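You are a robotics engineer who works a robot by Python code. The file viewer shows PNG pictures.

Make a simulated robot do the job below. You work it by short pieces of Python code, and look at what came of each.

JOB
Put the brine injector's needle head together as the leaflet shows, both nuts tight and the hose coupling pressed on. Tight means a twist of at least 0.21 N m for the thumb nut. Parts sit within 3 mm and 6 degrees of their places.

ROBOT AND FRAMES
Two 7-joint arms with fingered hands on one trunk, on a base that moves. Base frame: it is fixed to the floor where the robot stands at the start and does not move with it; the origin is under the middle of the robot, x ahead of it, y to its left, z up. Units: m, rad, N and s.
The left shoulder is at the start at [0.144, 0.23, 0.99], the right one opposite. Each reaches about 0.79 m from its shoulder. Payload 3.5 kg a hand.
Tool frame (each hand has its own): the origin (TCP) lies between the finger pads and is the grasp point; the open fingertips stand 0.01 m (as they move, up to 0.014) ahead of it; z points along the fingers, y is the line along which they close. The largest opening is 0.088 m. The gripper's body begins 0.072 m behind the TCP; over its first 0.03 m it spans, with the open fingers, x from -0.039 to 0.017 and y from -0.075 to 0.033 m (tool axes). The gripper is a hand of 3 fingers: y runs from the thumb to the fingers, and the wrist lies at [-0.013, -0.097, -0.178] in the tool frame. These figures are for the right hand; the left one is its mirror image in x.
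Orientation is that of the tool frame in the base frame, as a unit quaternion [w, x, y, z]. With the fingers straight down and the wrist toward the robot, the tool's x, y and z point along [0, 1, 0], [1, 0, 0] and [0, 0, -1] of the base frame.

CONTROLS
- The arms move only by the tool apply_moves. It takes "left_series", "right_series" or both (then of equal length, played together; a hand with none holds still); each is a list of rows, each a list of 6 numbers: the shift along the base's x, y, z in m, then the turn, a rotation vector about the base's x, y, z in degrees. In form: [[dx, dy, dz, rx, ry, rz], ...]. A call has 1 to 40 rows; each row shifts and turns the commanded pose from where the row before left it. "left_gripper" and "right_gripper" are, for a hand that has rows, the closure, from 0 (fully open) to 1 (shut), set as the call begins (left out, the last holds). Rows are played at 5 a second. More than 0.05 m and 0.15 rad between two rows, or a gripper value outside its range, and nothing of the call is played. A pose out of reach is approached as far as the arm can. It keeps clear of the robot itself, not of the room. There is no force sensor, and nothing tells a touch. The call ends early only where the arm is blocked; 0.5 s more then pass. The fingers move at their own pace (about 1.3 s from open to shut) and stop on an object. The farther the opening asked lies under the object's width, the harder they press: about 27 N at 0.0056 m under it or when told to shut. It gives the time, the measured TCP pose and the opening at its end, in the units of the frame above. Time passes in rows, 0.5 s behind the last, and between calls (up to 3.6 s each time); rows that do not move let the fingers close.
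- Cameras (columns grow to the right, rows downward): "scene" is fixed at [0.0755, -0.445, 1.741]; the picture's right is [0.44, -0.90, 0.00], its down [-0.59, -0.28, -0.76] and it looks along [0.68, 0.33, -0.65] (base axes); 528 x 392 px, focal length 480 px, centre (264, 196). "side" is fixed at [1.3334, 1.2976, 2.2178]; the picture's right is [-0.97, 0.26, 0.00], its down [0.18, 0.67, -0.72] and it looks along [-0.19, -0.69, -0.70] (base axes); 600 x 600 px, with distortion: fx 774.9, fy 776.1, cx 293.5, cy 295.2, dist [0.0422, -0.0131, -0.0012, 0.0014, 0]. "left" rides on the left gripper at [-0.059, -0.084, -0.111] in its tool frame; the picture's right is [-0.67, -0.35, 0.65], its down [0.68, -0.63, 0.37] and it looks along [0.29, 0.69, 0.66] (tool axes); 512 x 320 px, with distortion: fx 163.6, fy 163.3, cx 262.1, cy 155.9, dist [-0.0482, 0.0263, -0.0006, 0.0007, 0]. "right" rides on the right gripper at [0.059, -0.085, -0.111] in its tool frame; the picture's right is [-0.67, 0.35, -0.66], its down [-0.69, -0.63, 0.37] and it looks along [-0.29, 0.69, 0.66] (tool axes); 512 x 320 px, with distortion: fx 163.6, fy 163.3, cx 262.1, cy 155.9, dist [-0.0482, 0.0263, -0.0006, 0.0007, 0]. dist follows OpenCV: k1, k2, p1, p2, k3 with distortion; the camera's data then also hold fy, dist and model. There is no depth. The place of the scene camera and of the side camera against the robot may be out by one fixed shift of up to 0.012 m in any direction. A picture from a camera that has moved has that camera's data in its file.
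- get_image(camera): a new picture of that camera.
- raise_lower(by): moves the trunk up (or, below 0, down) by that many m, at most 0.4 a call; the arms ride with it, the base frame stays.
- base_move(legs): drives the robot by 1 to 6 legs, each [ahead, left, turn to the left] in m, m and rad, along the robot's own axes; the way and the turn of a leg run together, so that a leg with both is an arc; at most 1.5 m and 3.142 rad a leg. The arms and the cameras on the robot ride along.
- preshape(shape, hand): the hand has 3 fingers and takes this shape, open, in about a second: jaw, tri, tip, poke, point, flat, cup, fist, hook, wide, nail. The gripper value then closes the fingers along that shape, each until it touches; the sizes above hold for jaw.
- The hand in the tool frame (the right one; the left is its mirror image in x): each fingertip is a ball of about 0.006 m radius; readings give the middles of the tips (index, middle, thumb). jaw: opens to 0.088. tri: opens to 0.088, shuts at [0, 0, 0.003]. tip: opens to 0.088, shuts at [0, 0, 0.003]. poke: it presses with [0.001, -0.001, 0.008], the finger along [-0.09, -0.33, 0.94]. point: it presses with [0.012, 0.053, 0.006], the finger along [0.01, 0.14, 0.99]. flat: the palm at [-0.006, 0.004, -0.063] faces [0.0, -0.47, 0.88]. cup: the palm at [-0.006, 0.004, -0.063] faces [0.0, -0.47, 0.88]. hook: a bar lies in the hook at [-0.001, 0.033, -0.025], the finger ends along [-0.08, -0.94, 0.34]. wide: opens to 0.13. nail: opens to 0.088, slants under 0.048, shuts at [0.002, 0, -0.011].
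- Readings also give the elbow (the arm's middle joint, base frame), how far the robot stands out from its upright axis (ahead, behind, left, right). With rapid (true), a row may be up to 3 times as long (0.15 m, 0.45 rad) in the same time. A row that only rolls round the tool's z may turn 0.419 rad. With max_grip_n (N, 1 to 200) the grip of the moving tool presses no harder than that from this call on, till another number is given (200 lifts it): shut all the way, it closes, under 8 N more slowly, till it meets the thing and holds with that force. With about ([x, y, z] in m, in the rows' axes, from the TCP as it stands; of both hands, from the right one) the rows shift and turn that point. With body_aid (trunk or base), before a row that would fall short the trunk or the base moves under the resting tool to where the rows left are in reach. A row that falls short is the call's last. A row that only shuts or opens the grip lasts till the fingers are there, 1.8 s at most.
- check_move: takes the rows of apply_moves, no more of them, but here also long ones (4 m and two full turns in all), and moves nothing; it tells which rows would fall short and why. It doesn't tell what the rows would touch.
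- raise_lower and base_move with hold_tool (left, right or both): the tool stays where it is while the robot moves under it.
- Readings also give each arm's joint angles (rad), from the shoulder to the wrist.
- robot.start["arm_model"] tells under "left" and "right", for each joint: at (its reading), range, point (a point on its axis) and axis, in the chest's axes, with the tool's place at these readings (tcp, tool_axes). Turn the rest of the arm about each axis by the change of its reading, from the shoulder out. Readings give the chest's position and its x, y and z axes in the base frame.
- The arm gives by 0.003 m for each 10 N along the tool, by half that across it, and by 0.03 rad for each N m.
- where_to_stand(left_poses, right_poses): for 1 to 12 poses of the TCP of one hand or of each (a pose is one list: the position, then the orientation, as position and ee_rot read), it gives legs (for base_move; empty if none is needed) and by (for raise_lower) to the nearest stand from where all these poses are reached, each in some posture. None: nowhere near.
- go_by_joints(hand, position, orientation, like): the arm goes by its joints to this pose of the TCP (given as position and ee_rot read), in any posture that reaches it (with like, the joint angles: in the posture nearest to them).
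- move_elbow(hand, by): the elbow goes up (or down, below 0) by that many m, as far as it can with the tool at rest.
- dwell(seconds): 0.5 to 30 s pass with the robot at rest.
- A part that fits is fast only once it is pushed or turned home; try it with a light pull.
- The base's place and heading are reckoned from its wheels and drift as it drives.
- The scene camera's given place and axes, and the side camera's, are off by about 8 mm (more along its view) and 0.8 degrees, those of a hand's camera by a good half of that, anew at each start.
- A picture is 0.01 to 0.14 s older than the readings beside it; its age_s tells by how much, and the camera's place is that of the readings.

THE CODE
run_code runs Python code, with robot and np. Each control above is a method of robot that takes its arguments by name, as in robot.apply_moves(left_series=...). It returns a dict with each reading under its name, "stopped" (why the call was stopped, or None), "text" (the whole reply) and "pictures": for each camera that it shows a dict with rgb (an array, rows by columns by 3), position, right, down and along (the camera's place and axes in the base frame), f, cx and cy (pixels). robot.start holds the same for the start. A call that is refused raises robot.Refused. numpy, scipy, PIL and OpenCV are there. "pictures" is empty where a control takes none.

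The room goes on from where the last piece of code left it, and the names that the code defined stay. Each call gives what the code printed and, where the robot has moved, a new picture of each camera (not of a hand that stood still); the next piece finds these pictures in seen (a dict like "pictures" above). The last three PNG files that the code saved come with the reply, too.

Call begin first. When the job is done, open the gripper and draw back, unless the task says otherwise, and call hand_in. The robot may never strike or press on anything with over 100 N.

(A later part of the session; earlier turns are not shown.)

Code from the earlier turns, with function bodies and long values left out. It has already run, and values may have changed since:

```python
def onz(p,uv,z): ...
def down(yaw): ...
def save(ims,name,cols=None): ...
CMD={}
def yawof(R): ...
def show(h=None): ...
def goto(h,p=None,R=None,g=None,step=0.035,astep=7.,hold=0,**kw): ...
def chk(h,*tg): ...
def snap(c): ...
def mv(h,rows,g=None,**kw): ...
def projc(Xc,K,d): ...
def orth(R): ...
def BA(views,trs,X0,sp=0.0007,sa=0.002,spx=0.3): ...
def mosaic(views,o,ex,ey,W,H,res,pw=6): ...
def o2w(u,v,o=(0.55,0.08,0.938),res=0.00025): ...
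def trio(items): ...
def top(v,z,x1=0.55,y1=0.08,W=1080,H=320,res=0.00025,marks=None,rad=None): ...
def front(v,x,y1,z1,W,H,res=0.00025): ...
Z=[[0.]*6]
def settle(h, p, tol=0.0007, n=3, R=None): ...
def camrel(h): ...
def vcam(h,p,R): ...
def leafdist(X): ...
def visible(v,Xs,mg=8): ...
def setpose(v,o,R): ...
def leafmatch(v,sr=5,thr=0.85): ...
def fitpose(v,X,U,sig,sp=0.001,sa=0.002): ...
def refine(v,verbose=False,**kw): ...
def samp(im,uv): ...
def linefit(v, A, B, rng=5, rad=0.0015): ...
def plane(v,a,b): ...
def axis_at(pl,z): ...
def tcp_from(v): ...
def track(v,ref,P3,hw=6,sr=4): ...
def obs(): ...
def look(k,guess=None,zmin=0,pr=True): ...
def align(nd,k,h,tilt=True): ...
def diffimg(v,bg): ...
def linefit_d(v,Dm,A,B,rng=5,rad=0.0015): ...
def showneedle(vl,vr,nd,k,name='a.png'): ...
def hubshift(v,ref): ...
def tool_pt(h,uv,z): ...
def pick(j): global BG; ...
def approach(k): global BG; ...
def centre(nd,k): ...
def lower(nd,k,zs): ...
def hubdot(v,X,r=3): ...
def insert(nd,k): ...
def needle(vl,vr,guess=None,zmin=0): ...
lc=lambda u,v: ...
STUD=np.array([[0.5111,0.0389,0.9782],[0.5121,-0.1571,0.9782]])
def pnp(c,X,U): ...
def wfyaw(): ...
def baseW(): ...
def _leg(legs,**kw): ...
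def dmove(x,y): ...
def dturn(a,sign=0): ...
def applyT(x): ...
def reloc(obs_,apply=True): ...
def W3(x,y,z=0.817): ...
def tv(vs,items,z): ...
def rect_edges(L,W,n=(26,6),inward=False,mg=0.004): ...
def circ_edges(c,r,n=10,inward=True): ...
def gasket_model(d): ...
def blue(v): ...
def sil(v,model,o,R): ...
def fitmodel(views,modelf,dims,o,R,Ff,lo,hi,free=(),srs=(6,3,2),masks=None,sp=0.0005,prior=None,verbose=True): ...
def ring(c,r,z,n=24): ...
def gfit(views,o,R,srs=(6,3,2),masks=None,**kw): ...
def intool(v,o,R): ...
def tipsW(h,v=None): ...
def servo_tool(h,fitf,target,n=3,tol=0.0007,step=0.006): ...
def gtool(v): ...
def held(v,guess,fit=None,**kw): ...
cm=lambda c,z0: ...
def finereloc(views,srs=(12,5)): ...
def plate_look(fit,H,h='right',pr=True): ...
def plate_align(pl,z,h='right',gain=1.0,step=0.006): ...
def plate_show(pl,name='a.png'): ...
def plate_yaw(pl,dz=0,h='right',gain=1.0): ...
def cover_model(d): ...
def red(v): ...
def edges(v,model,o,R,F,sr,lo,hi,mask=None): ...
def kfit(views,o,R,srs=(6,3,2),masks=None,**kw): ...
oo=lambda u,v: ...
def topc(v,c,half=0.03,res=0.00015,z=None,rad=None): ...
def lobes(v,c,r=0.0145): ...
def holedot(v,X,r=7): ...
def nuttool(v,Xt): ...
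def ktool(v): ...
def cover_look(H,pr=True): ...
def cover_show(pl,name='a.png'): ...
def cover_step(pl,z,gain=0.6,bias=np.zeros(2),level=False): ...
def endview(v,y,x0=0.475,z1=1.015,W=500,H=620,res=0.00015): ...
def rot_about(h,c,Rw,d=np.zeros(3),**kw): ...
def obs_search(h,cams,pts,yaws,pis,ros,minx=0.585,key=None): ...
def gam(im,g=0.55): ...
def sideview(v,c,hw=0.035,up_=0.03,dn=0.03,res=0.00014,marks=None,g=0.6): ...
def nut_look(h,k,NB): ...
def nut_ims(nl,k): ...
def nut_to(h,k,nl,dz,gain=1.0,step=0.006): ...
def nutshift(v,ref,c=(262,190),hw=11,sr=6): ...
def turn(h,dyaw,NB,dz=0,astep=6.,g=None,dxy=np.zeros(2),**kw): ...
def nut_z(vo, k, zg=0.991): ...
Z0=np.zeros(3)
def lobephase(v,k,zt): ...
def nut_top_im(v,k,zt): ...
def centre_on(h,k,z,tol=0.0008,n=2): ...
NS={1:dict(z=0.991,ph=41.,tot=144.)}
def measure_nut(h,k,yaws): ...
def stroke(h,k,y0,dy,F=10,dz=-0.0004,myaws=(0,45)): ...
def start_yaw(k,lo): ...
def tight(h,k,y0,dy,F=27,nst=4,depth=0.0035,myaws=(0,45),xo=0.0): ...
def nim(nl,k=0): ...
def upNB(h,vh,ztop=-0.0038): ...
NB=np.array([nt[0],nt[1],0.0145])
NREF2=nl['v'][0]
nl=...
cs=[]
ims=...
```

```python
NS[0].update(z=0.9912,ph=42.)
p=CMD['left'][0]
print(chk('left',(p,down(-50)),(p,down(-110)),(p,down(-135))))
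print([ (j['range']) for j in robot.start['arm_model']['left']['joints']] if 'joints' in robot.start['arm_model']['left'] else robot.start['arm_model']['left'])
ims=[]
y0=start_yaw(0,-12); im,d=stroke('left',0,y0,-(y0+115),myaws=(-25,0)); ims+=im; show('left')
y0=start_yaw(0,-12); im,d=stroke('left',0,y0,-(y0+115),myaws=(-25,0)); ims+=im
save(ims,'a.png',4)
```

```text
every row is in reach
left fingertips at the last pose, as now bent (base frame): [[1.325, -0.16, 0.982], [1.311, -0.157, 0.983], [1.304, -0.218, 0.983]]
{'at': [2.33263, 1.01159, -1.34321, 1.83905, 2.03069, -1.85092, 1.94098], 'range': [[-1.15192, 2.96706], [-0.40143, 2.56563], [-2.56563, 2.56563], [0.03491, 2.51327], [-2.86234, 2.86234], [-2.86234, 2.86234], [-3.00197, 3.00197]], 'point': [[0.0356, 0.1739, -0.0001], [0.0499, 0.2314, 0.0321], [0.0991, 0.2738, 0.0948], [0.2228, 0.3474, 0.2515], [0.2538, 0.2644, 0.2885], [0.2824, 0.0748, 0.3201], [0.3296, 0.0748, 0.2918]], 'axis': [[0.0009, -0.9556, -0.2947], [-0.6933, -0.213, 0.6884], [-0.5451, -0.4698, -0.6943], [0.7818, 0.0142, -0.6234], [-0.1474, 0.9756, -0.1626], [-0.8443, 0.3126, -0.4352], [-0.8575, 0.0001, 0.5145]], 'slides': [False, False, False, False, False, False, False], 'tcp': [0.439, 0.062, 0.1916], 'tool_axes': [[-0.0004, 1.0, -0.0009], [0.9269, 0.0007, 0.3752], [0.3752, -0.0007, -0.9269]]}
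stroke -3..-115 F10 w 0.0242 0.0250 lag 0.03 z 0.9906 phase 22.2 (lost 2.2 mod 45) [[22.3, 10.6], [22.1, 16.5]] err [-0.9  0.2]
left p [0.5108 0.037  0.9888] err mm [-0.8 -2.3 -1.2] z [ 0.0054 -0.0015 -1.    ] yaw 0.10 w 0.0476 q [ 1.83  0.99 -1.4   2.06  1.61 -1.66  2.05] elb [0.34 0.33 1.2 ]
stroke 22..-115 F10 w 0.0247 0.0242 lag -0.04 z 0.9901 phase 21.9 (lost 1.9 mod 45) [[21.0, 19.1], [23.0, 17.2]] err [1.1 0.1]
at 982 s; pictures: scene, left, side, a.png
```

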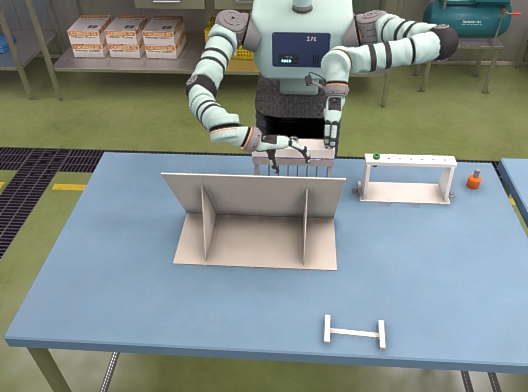

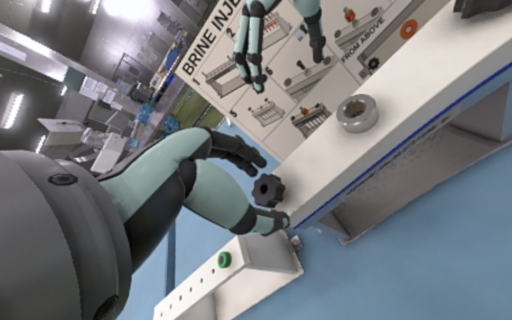

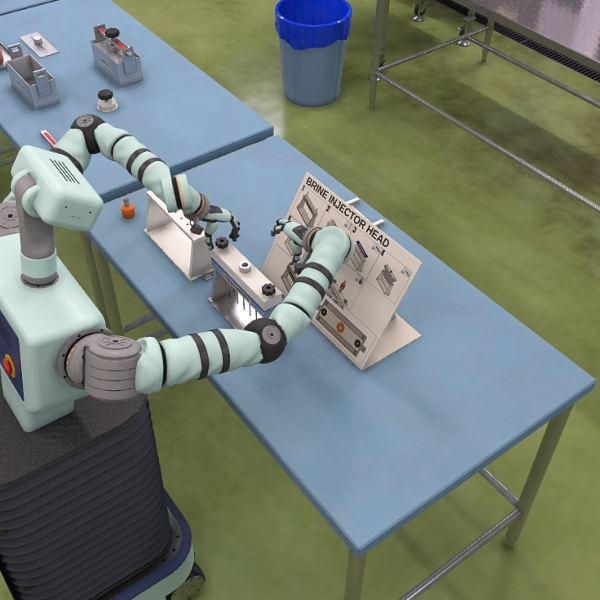

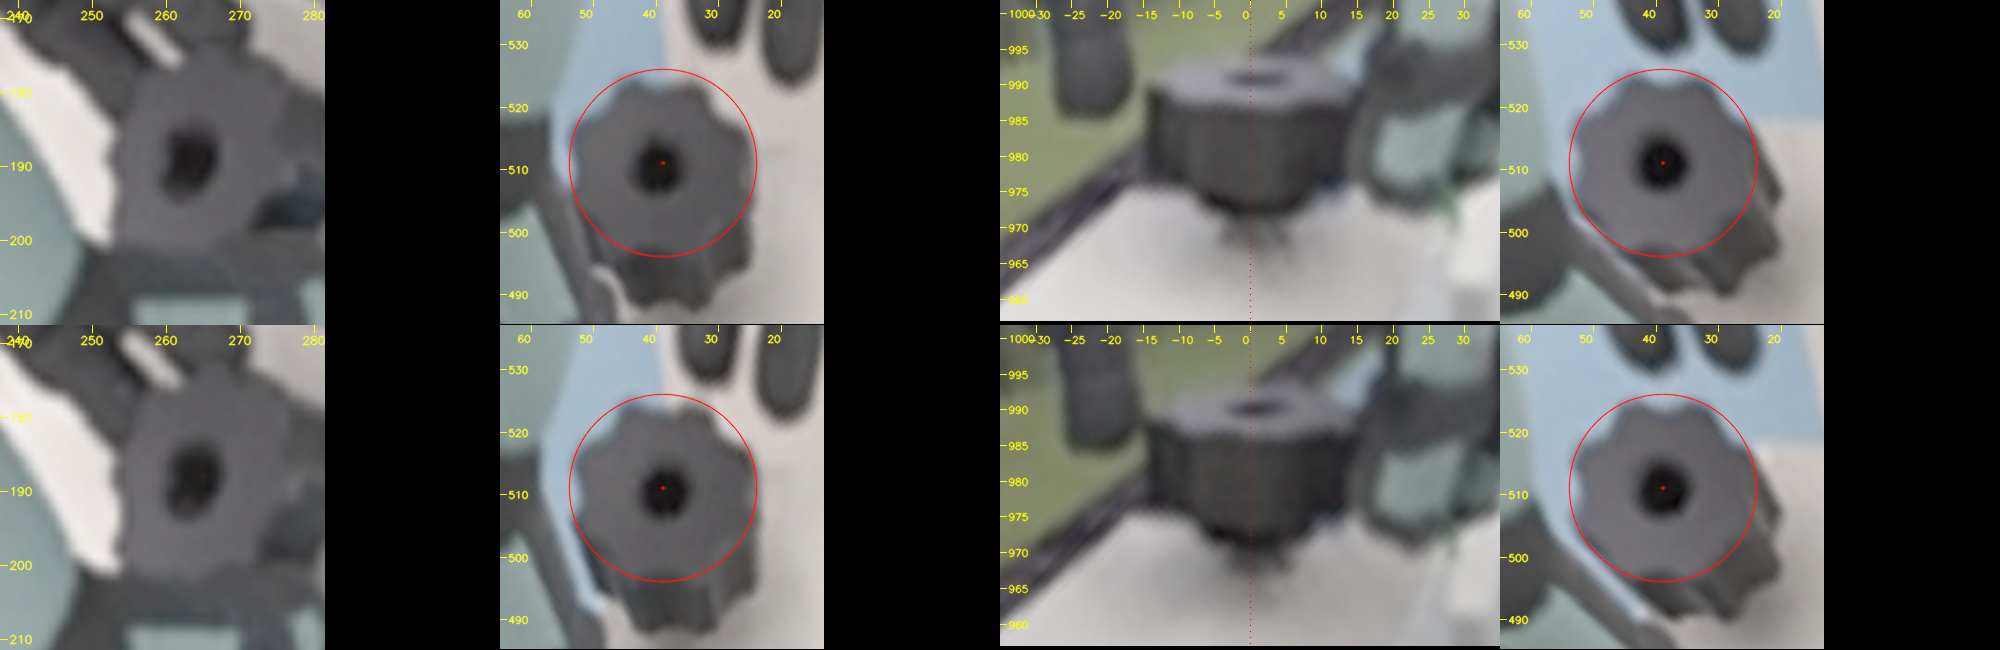

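```python
ims=[]
for i in range(6):
    z0=NS[0]['z']
    y0=start_yaw(0,-12); im,d=stroke('left',0,y0,-(y0+115),myaws=(-25,0)); ims+=im[1:3]
    if abs(d)>10: break
print(NS); show('left'); show('right')
save(ims,'a.png',4)
```

```text
stroke 22..-115 F10 w 0.0236 0.0235 lag 0.19 z 0.98955 phase 23.1 (lost 3.1 mod 45) [[23.6, 15.0], [22.6, 19.2]] err [0.2 0.8]
stroke 23..-115 F10 w 0.0239 0.0218 lag 0.11 z 0.9892 phase 24.7 (lost 4.7 mod 45) [[25.2, 13.2], [24.3, 18.2]] err [0.9 1.2]
stroke 25..-115 F10 w 0.0258 0.0256 lag 0.40 z 0.9886 phase 21.2 (lost 1.2 mod 45) [[20.3, 14.9], [21.8, 18.7]] err [0.5 0.7]
stroke 21..-115 F10 w 0.0245 0.0239 lag -0.10 z 0.9882 phase 22.6 (lost 2.6 mod 45) [[21.7, 14.2], [23.4, 15.7]] err [0.5 1.2]
stroke 23..-115 F10 w 0.0242 0.0236 lag -0.20 z 0.9878 phase 23.0 (lost 3.0 mod 45) [[23.5, 12.7], [22.7, 18.1]] err [-0.6  0.1]
stroke 23..-115 F10 w 0.0252 0.0245 lag 0.12 z 0.9873 phase 24.9 (lost 4.9 mod 45) [[25.3, 12.1], [24.7, 19.7]] err [-0.6  0.2]
{1: {'z': np.float64(0.9861), 'ph': np.float64(41.18197152467031), 'tot': np.float64(1696.1991388924514)}, 0: {'z': np.float64(0.9873), 'ph': np.float64(24.949754491867434), 'tot': np.float64(1177.0502455081328)}}
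left p [0.5109 0.0398 0.988 ] err mm [-0.9 -0.2  3.9] z [ 0.0052  0.0029 -1.    ] yaw 0.10 w 0.0487 q [ 1.95  1.   -1.55  2.06  1.6  -1.54  2.05] elb [0.34 0.32 1.23]
right p [ 0.6263 -0.0605  0.9835] err mm [-0.7 -0.5  0.5] z [-0.0027  0.4571 -0.8894] yaw 90.15 w 0.0732 q [ 1.41  0.52 -0.67  0.87  2.45 -1.48 -0.73] elb [ 0.37 -0.34  1.06]
at 1063 s; pictures: scene, side, a.png
```

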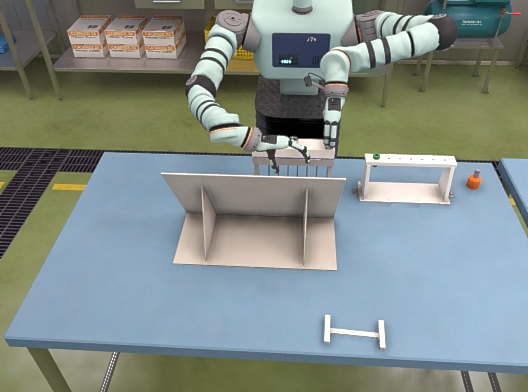

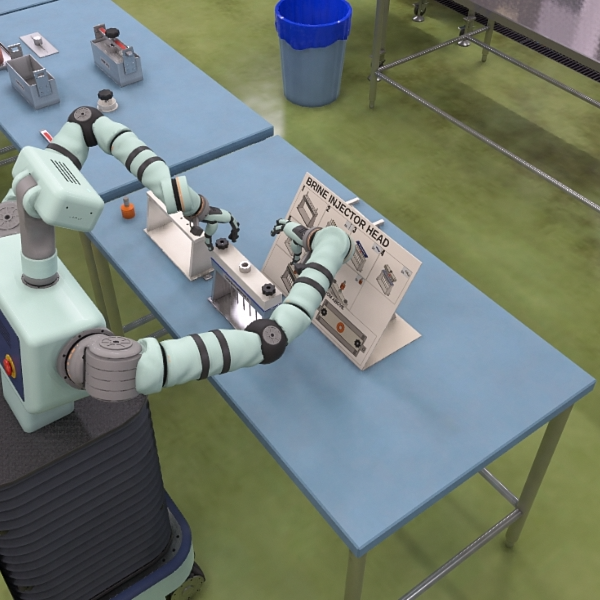

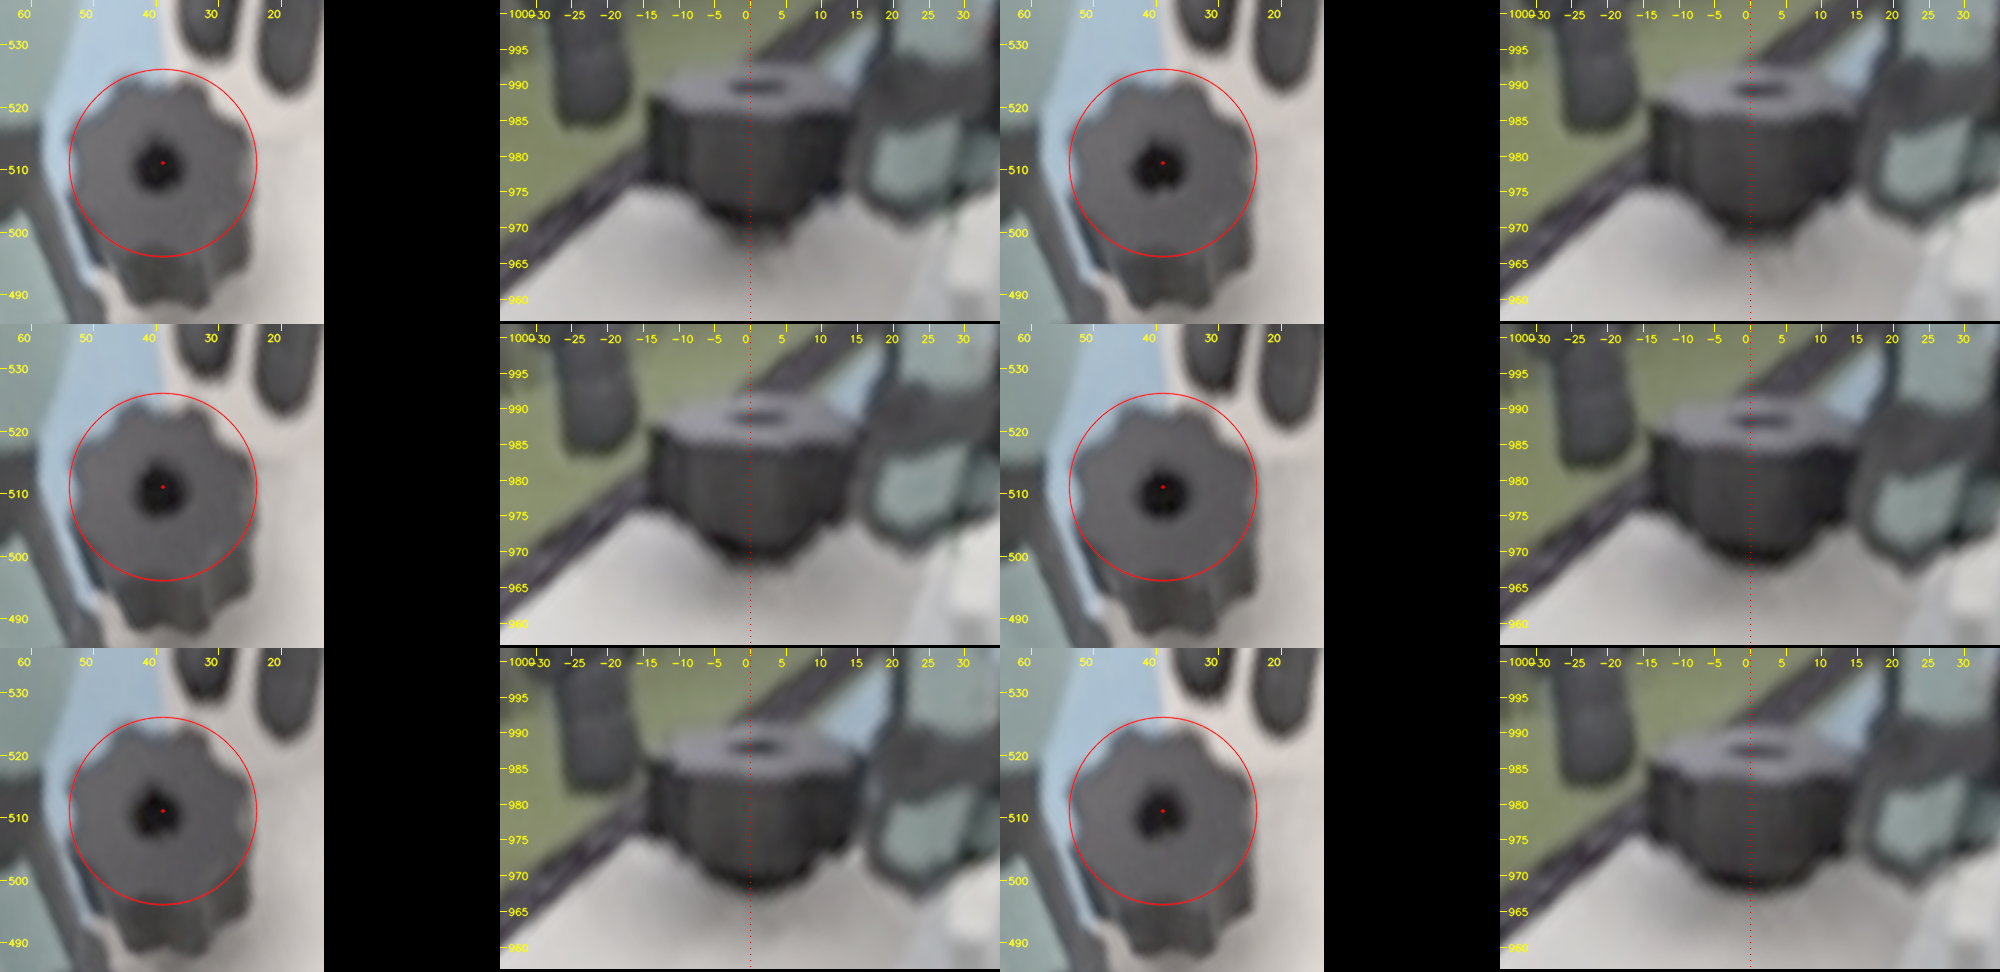

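```python
CMD['left']=(CMD['left'][0]+np.array([0,0,0.004]),CMD['left'][1])
ims=[]
for i in range(2):
    y0=start_yaw(0,-12); im,d=stroke('left',0,y0,-(y0+115),dz=0,myaws=(-25,0)); ims+=im
    if abs(d)>10: break
print(NS); show('left')
save(ims,'a.png',4)
```

```text
stroke 25..-115 F10 w 0.0234 0.0229 lag -0.11 z 0.98665 phase 22.7 (lost 2.7 mod 45) [[22.5, 18.4], [22.9, 19.2]] err [1.1 0.6]
stroke 23..-115 F10 w 0.0255 0.0211 lag -0.14 z 0.9864 phase 26.8 (lost 6.8 mod 45) [[26.9, 18.1], [26.8, 19.4]] err [-0.4  0.3]
{1: {'z': np.float64(0.9861), 'ph': np.float64(41.18197152467031), 'tot': np.float64(1696.1991388924514)}, 0: {'z': np.float64(0.9864), 'ph': np.float64(26.817609056731232), 'tot': np.float64(1445.182390943269)}}
left p [0.5114 0.0392 0.9848] err mm [ 0.1 -0.6 -2.6] z [ 0.0064 -0.0033 -1.    ] yaw -0.16 w 0.0463 q [ 1.98  1.   -1.61  2.06  1.58 -1.49  2.05] elb [0.34 0.32 1.24]
at 1091 s; pictures: scene, side, a.png
```

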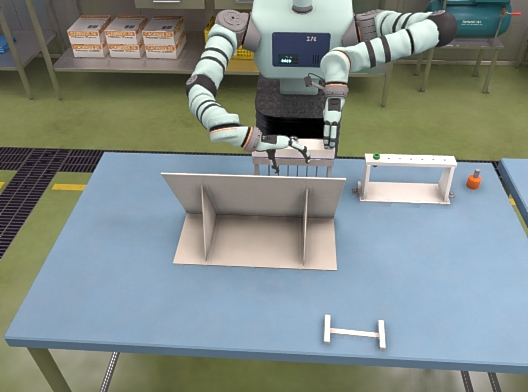

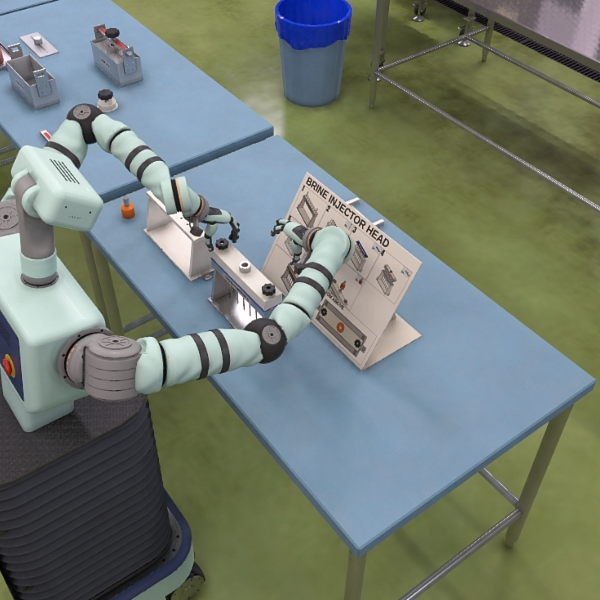

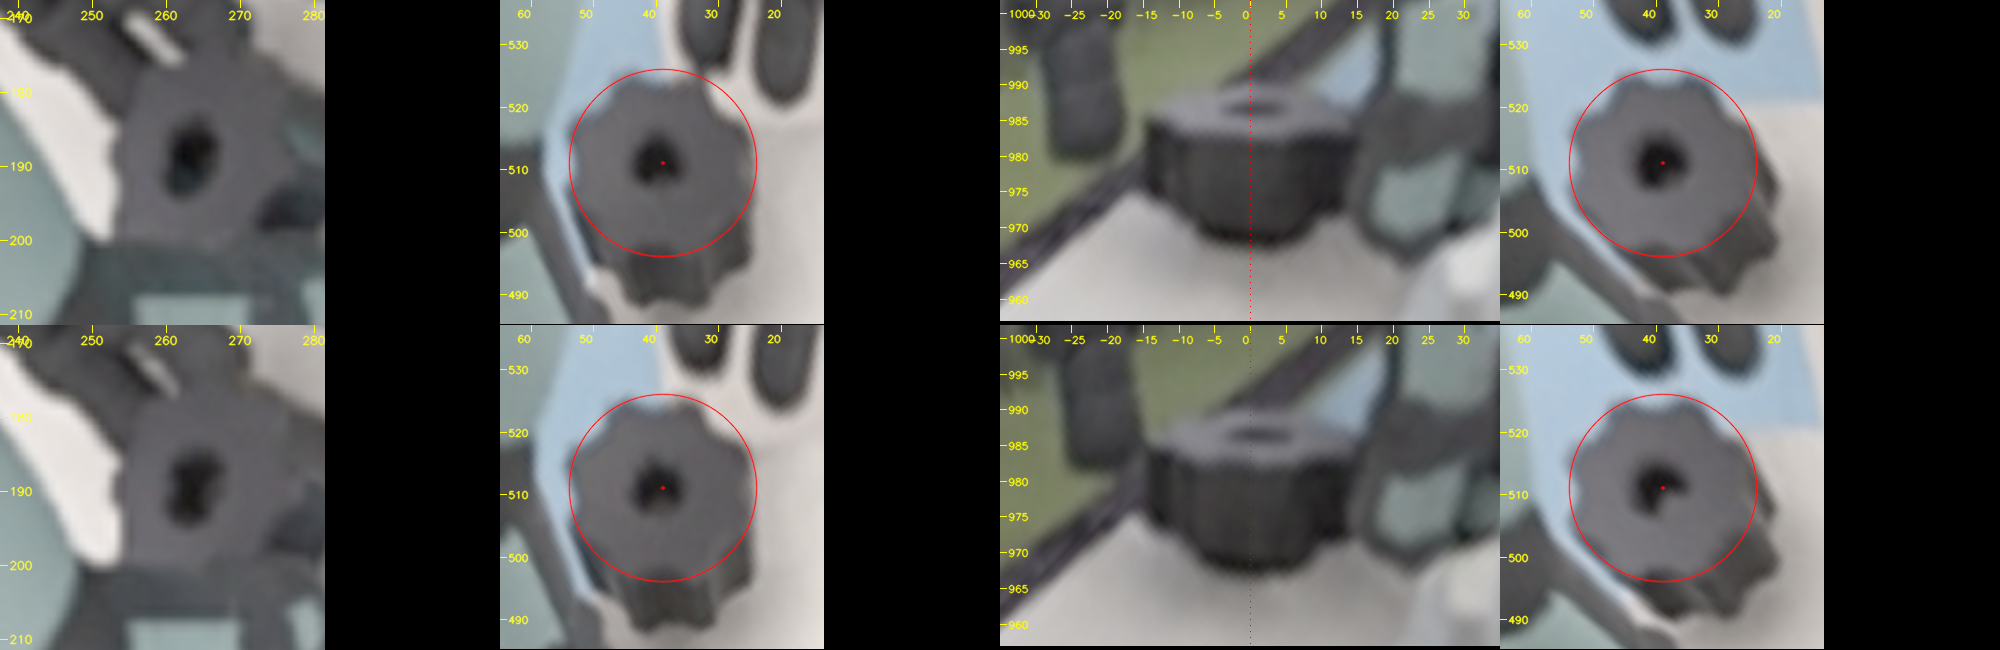

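```python
ims=tight('left',0,start_yaw(0,-20),-40,F=27,myaws=(-25,0))
save(ims,'a.png',4)
```

```text
open cmd -18.2 w 0.0463 rot err tool enc [-0.23 -0.11 -0.15] cam [-0.26  0.02 -0.04] pos err tool cam [-0.1  0.   0.4] enc [-1.1 -1.2  3. ] tips [[-8, 30, 3], [6, 30, 4], [0, -31, 3]]
shut cmd -18.2 w 0.0220 rot err tool enc [-0.23 -0.11 -0.08] cam [-0.28  0.03  0.  ] pos err tool cam [-0.  -0.1  0.4] enc [-1.  -1.3  3.2] tips [[-8, 17, 3], [8, 18, 2], [0, -19, 2]]
turn cmd -28.2 w 0.0217 rot err tool enc [-0.08 -0.08  0.25] cam [-0.05  0.12  0.13] pos err tool cam [ 0.1 -0.2  0.2] enc [-1.  -0.9  3. ] tips [[-7, 16, 3], [8, 16, 3], [-1, -19, 3]]
turn cmd -38.2 w 0.0205 rot err tool enc [-0.09 -0.08  0.06] cam [-0.21  0.09  0.05] pos err tool cam [ 0.  -0.4  0.2] enc [-1.2 -1.2  2.9] tips [[-7, 16, 3], [8, 17, 4], [0, -19, 2]]
turn cmd -48.2 w 0.0199 rot err tool enc [-0.32  0.05 -0.08] cam [-0.4   0.13 -0.13] pos err tool cam [ 0.9 -0.9  0. ] enc [-1.2 -1.   2.8] tips [[-7, 16, 3], [9, 16, 3], [0, -19, 2]]
turn cmd -58.2 w 0.0199 rot err tool enc [-0.2  -0.12 -0.35] cam [-0.17 -0.14 -0.37] pos err tool cam [ 0.4 -0.7  0. ] enc [-1.4 -0.7  2.8] tips [[-7, 16, 3], [9, 16, 3], [0, -19, 2]]
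open cmd -58.2 w 0.0480 rot err tool enc [-0.29 -0.18 -0.35] cam [-0.2  -0.1  -0.33] pos err tool cam [ 1.1  0.7 -0.2] enc [-1.   0.6  2. ] tips [[-8, 30, 2], [6, 30, 4], [0, -32, 2]]
z 0.9862 phase 26.8 -> 39.2 (advance 32.6 mod 45 of 40) [[40.5, 15.2], [38.1, 17.6]]
at 1104 s; pictures: scene, side, a.png
```

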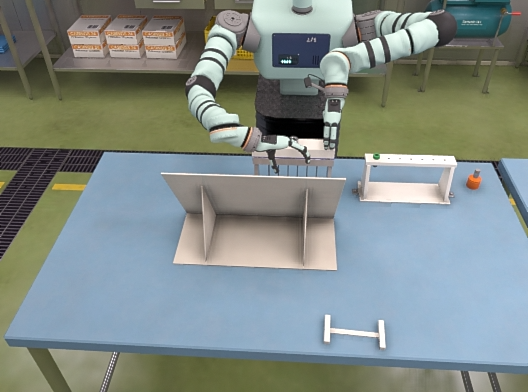

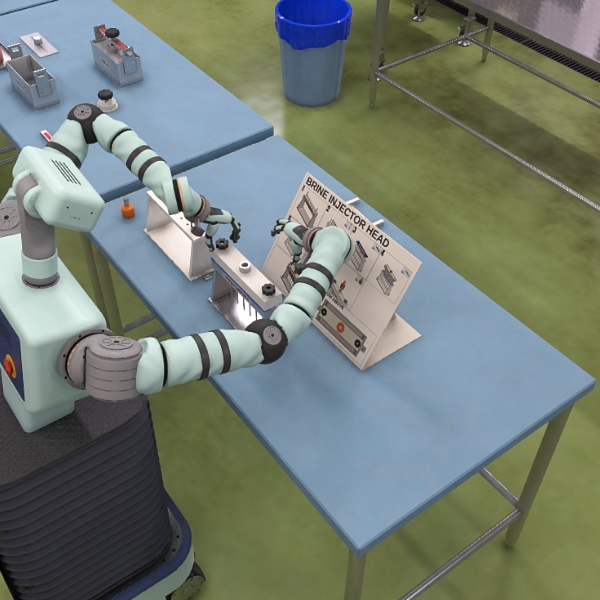

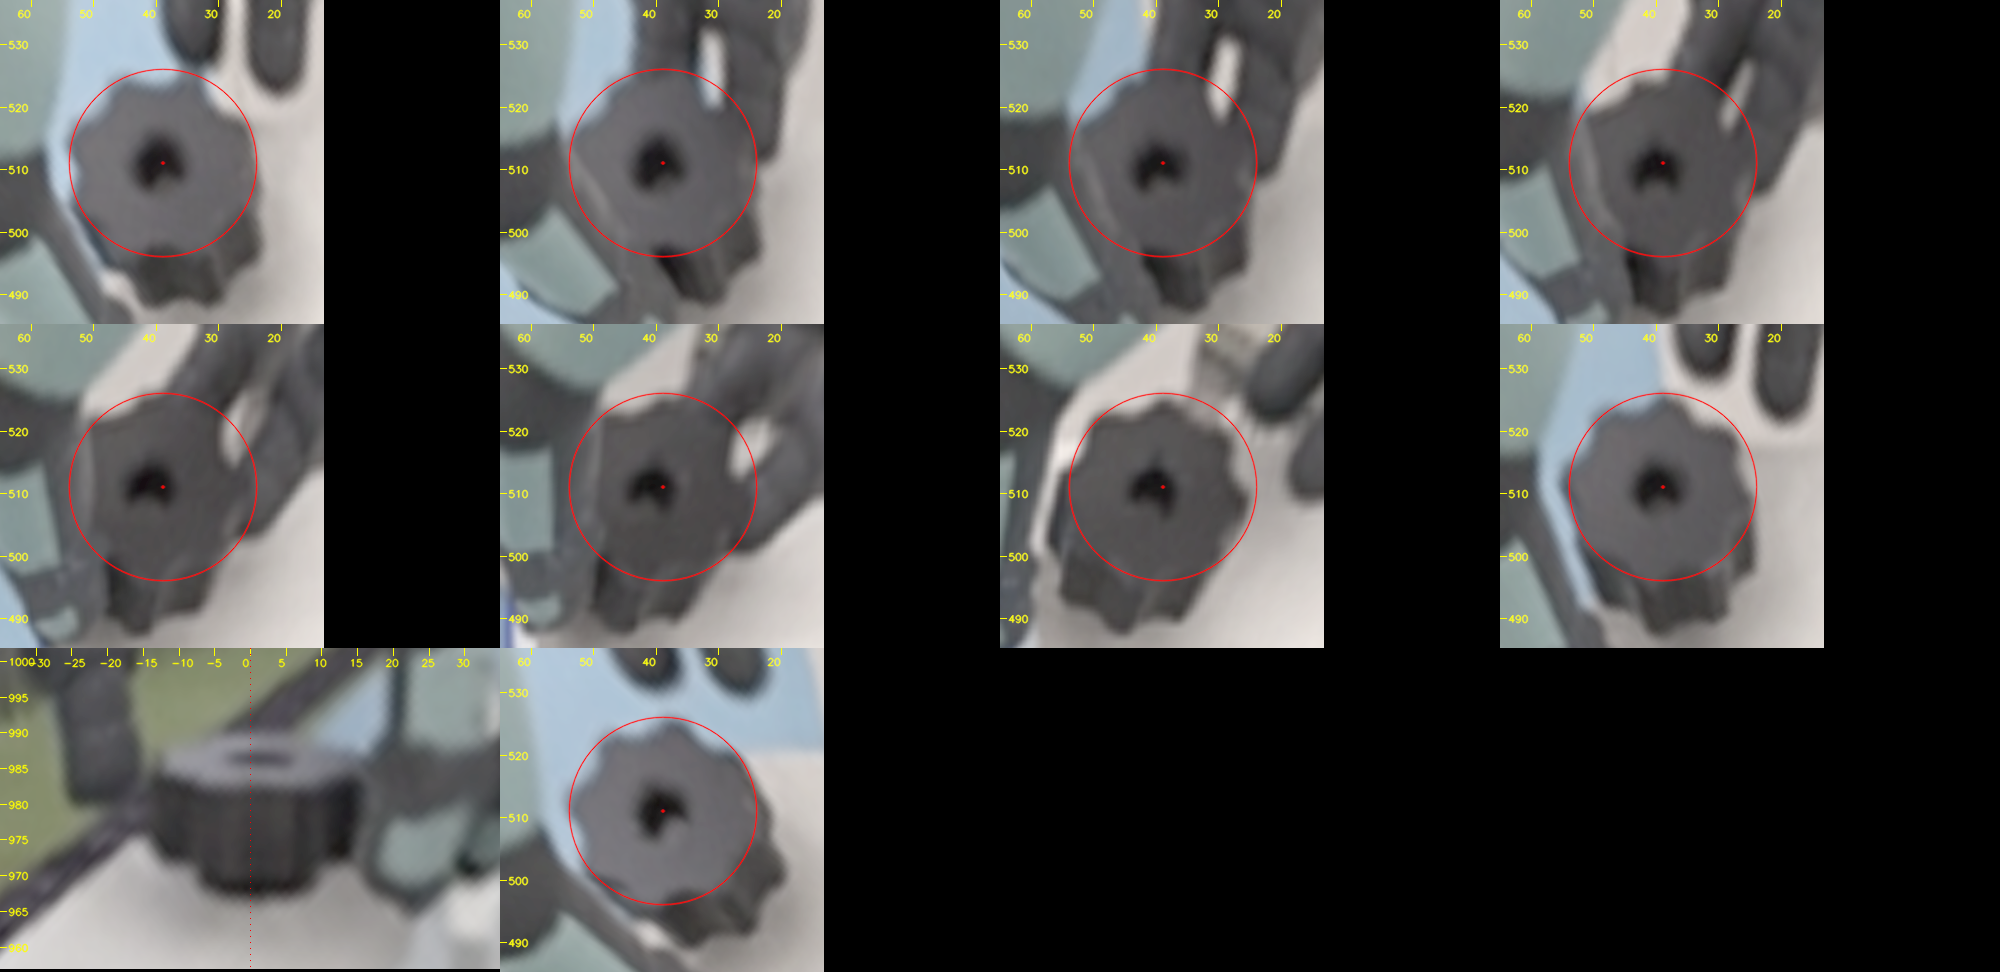

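```python
CMD['left']=(CMD['left'][0]+np.array([0,0,-0.002]),CMD['left'][1])
ims=tight('left',0,start_yaw(0,-20),-40,F=27,myaws=(-25,0))
save(ims,'a.png',4)
```

```text
open cmd -5.8 w 0.0482 rot err tool enc [-0.06 -0.1  -0.17] cam [-0.2  -0.06 -0.18] pos err tool cam [ 0.3 -0.1 -0.1] enc [ 0.3  0.6 -0.7] tips [[-8, 30, 2], [6, 30, 4], [0, -32, 2]]
shut cmd -5.8 w 0.0218 rot err tool enc [-0.06 -0.1  -0.17] cam [-0.19 -0.07 -0.21] pos err tool cam [-0.2 -0.1 -0. ] enc [-0.2  0.7 -0.7] tips [[-8, 15, 3], [7, 18, 4], [1, -19, 2]]
turn cmd -15.8 w 0.0214 rot err tool enc [-0.43  0.18 -0.03] cam [-0.58  0.13 -0.01] pos err tool cam [-0.1 -0.2 -0. ] enc [-0.1  0.5 -0.6] tips [[-8, 15, 3], [7, 18, 4], [-1, -18, 2]]
turn cmd -25.8 w 0.0214 rot err tool enc [-0.25  0.07 -0.26] cam [-0.29  0.16 -0.26] pos err tool cam [-0.1 -0.4 -0.2] enc [-0.   0.3 -0.2] tips [[-8, 15, 3], [7, 18, 4], [-1, -18, 2]]
turn cmd -35.8 w 0.0215 rot err tool enc [ 0.    0.   -0.21] cam [-0.13  0.01 -0.3 ] pos err tool cam [ 0.6 -0.2  0.1] enc [ 0.2  0.6 -0.4] tips [[-8, 15, 3], [7, 17, 4], [-2, -19, 2]]
turn cmd -45.8 w 0.0215 rot err tool enc [-0.23  0.11 -0.38] cam [-0.16  0.12 -0.39] pos err tool cam [ 0.8 -0.3 -0.3] enc [ 0.5  0.4 -0.4] tips [[-8, 15, 3], [7, 17, 4], [-2, -19, 2]]
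open cmd -45.8 w 0.0475 rot err tool enc [-0.23  0.11 -0.22] cam [-0.24  0.1  -0.23] pos err tool cam [0.4 0.5 0.2] enc [ 0.4  0.9 -0.4] tips [[-7, 30, 4], [7, 31, 3], [0, -31, 3]]
z 0.98625 phase 39.2 -> 4.0 (advance 35.2 mod 45 of 40) [[5.6, 13.2], [3.0, 20.3]]
at 1116 s; pictures: scene, side, a.png
```

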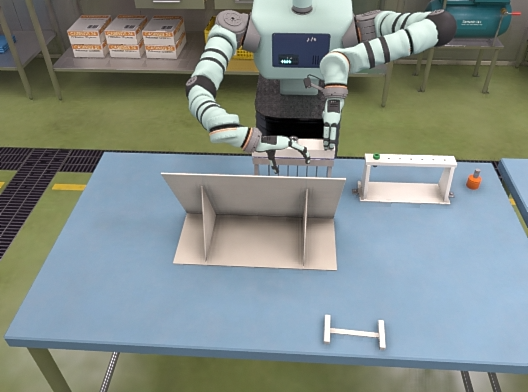

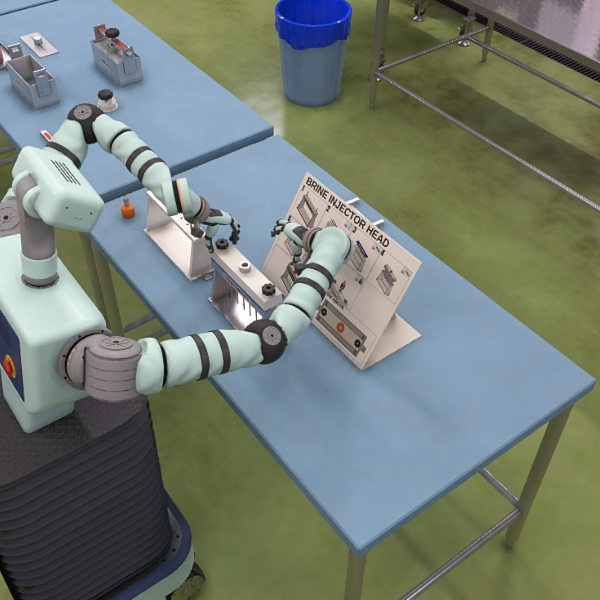

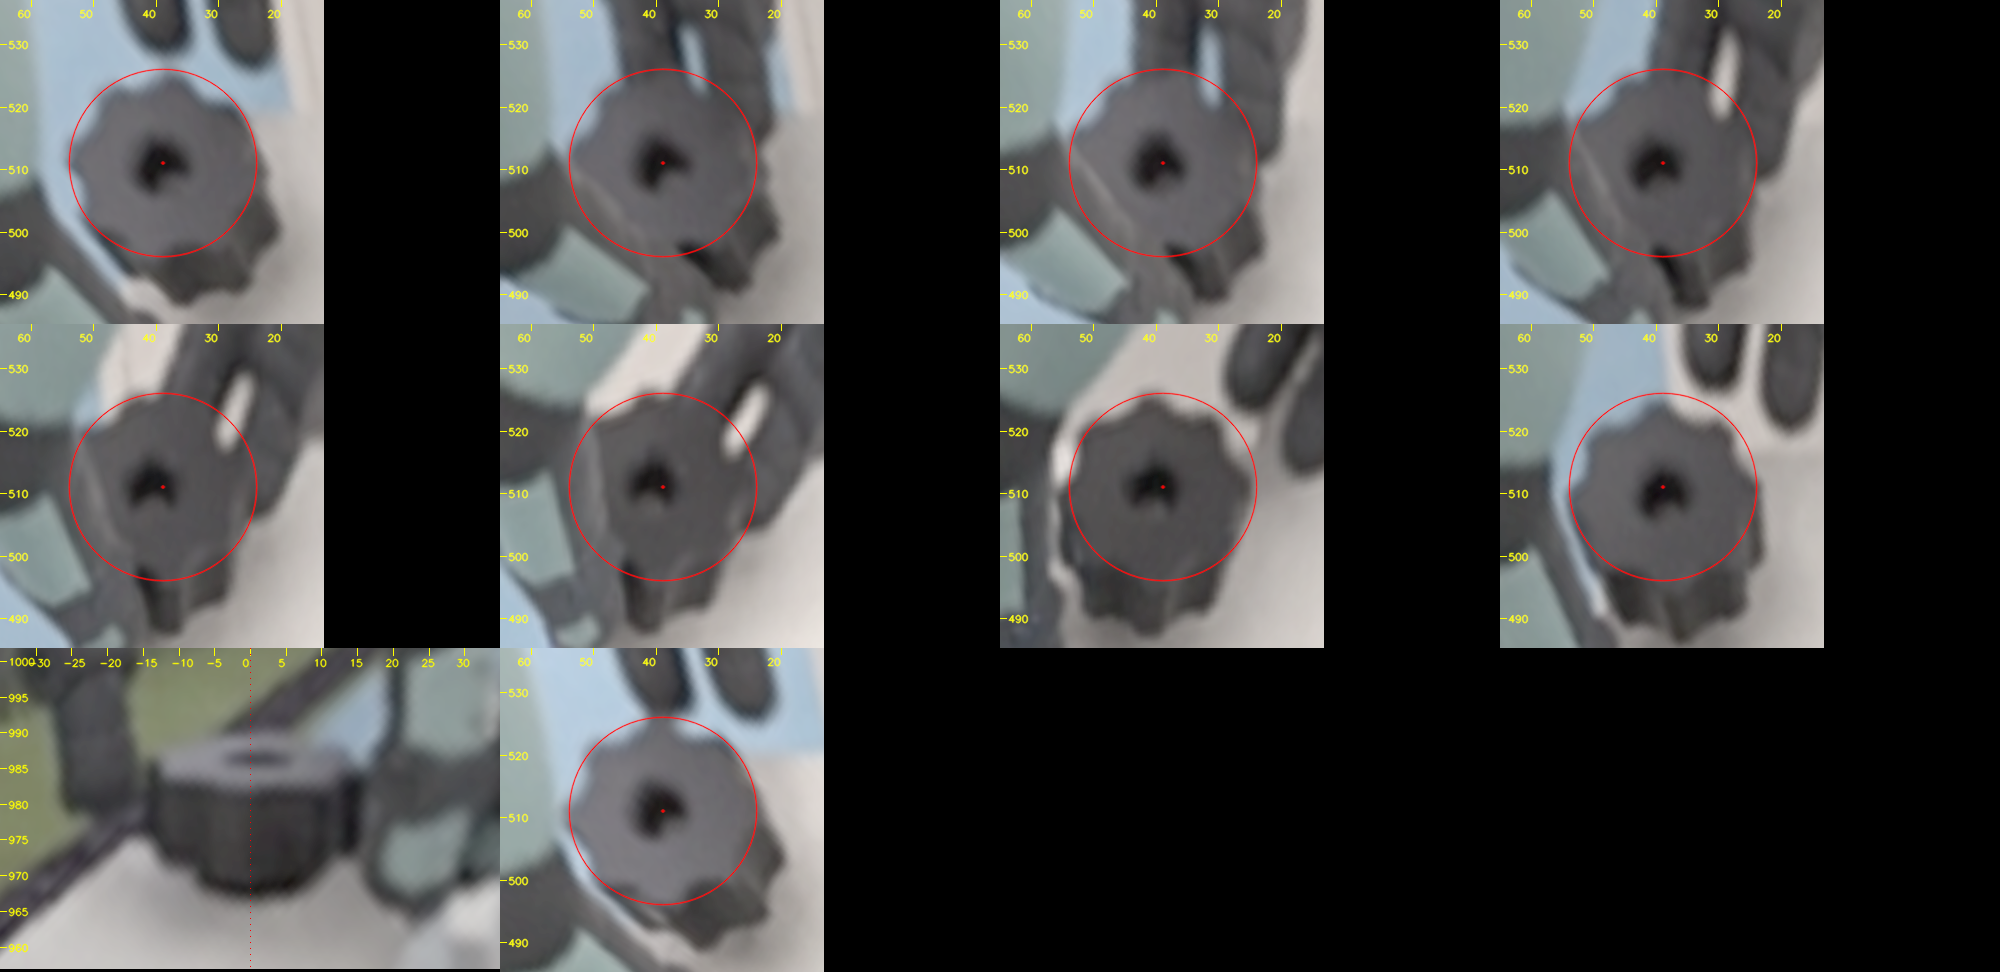

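```python
for i in range(3):
    ph0=NS[0]['ph']; ims=tight('left',0,start_yaw(0,-20),-36,F=27,myaws=(-25,0)); adv=(ph0-NS[0]['ph']+4)%45-4
    if adv<25: break
save(ims,'a.png',4)
```

```text
open cmd 4.0 w 0.0475 rot err tool enc [-0.05 -0.1   0.02] cam [-0.25 -0.15  0.01] pos err tool cam [ 0.8 -0.5  0.4] enc [-1.4 -1.7 -0.8] tips [[-7, 30, 4], [7, 31, 3], [0, -31, 3]]
shut cmd 4.0 w 0.0216 rot err tool enc [-0.05 -0.1   0.02] cam [-0.26 -0.15  0.01] pos err tool cam [ 0.4 -0.3  0.7] enc [-1.8 -1.5 -0.4] tips [[-8, 17, 3], [8, 19, 3], [0, -19, 2]]
turn cmd -5.0 w 0.0205 rot err tool enc [-0.51  0.05 -0.21] cam [-0.33 -0.08 -0.34] pos err tool cam [2.  0.1 0.9] enc [ 1.5 -1.4 -0.3] tips [[-8, 17, 3], [8, 17, 3], [-3, -18, 2]]
turn cmd -14.0 w 0.0195 rot err tool enc [-0.23 -0.12 -0.37] cam [-0.19 -0.05 -0.36] pos err tool cam [ 2.1 -0.1  0.2] enc [ 1.5 -1.6 -0.3] tips [[-7, 18, 5], [8, 16, 4], [-4, -18, 2]]
turn cmd -23.0 w 0.0195 rot err tool enc [-0.24 -0.1  -0.32] cam [-0.27 -0.07 -0.38] pos err tool cam [ 1.5 -0.   0.5] enc [ 0.7 -1.4 -0.3] tips [[-7, 17, 3], [8, 16, 4], [-2, -19, 2]]
turn cmd -32.0 w 0.0196 rot err tool enc [-0.08 -0.24 -0.31] cam [-0.26 -0.04 -0.34] pos err tool cam [ 1.5 -0.6  0. ] enc [-0.   0.4 -0.4] tips [[-7, 16, 3], [8, 16, 4], [-2, -18, 2]]
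open cmd -32.0 w 0.0490 rot err tool enc [-0.24 -0.08 -0.07] cam [-0.25 -0.07  0.01] pos err tool cam [ 0.6  0.3 -0.1] enc [-0.7  1.   0.8] tips [[-8, 30, 4], [7, 29, 3], [0, -31, 2]]
z 0.9861 phase 4.0 -> 24.0 (advance 25.0 mod 45 of 36) [[24.1, 13.6], [23.9, 15.5]]
open cmd 24.0 w 0.0490 rot err tool enc [-0.22  0.07 -0.24] cam [-0.16  0.03 -0.22] pos err tool cam [-0.8  0.4 -0.5] enc [-1.3 -1.4 -0.7] tips [[-8, 30, 4], [7, 29, 3], [0, -31, 2]]
shut cmd 24.0 w 0.0210 rot err tool enc [-0.22  0.07 -0.1 ] cam [-0.21  0.14 -0.16] pos err tool cam [-0.2  0.8 -0. ] enc [ 0.2 -0.4  0. ] tips [[-9, 16, 3], [6, 18, 3], [-1, -19, 2]]
turn cmd 15.0 w 0.0209 rot err tool enc [-0.17  0.19 -0.51] cam [-0.24  0.19 -0.53] pos err tool cam [0.5 0.5 0.1] enc [ 0.3 -0.8  0. ] tips [[-10, 16, 3], [7, 18, 4], [-3, -18, 2]]
turn cmd 6.0 w 0.0210 rot err tool enc [ 0.    0.   -0.48] cam [-0.25  0.02 -0.74] pos err tool cam [1.5 1.3 0.6] enc [ 0.4 -0.5  0. ] tips [[-8, 16, 3], [9, 16, 3], [-6, -18, 2]]
turn cmd -3.0 w 0.0205 rot err tool enc [-0.39  0.23 -0.25] cam [-0.38  0.28 -0.34] pos err tool cam [ 0.1  0.4 -0.3] enc [-0.1 -0.7  0.1] tips [[-8, 16, 3], [9, 16, 3], [-5, -19, 2]]
turn cmd -12.0 w 0.0200 rot err tool enc [-0.28  0.2  -0.47] cam [-0.3   0.18 -0.54] pos err tool cam [-1.1  0.3 -0.4] enc [-1.5 -0.8  0.7] tips [[-7, 16, 3], [9, 18, 2], [-3, -18, 2]]
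open cmd -12.0 w 0.0483 rot err tool enc [-0.12  0.23  0.04] cam [-0.29  0.19 -0.04] pos err tool cam [ 0.6  0.4 -0.2] enc [-0.5  0.1 -0.1] tips [[-6, 30, 4], [8, 30, 4], [0, -31, 2]]
z 0.98585 phase 24.0 -> 4.1 (advance 19.9 mod 45 of 36) [[6.1, 13.1], [2.8, 19.5]]
at 1138 s; pictures: scene, side, a.png
```

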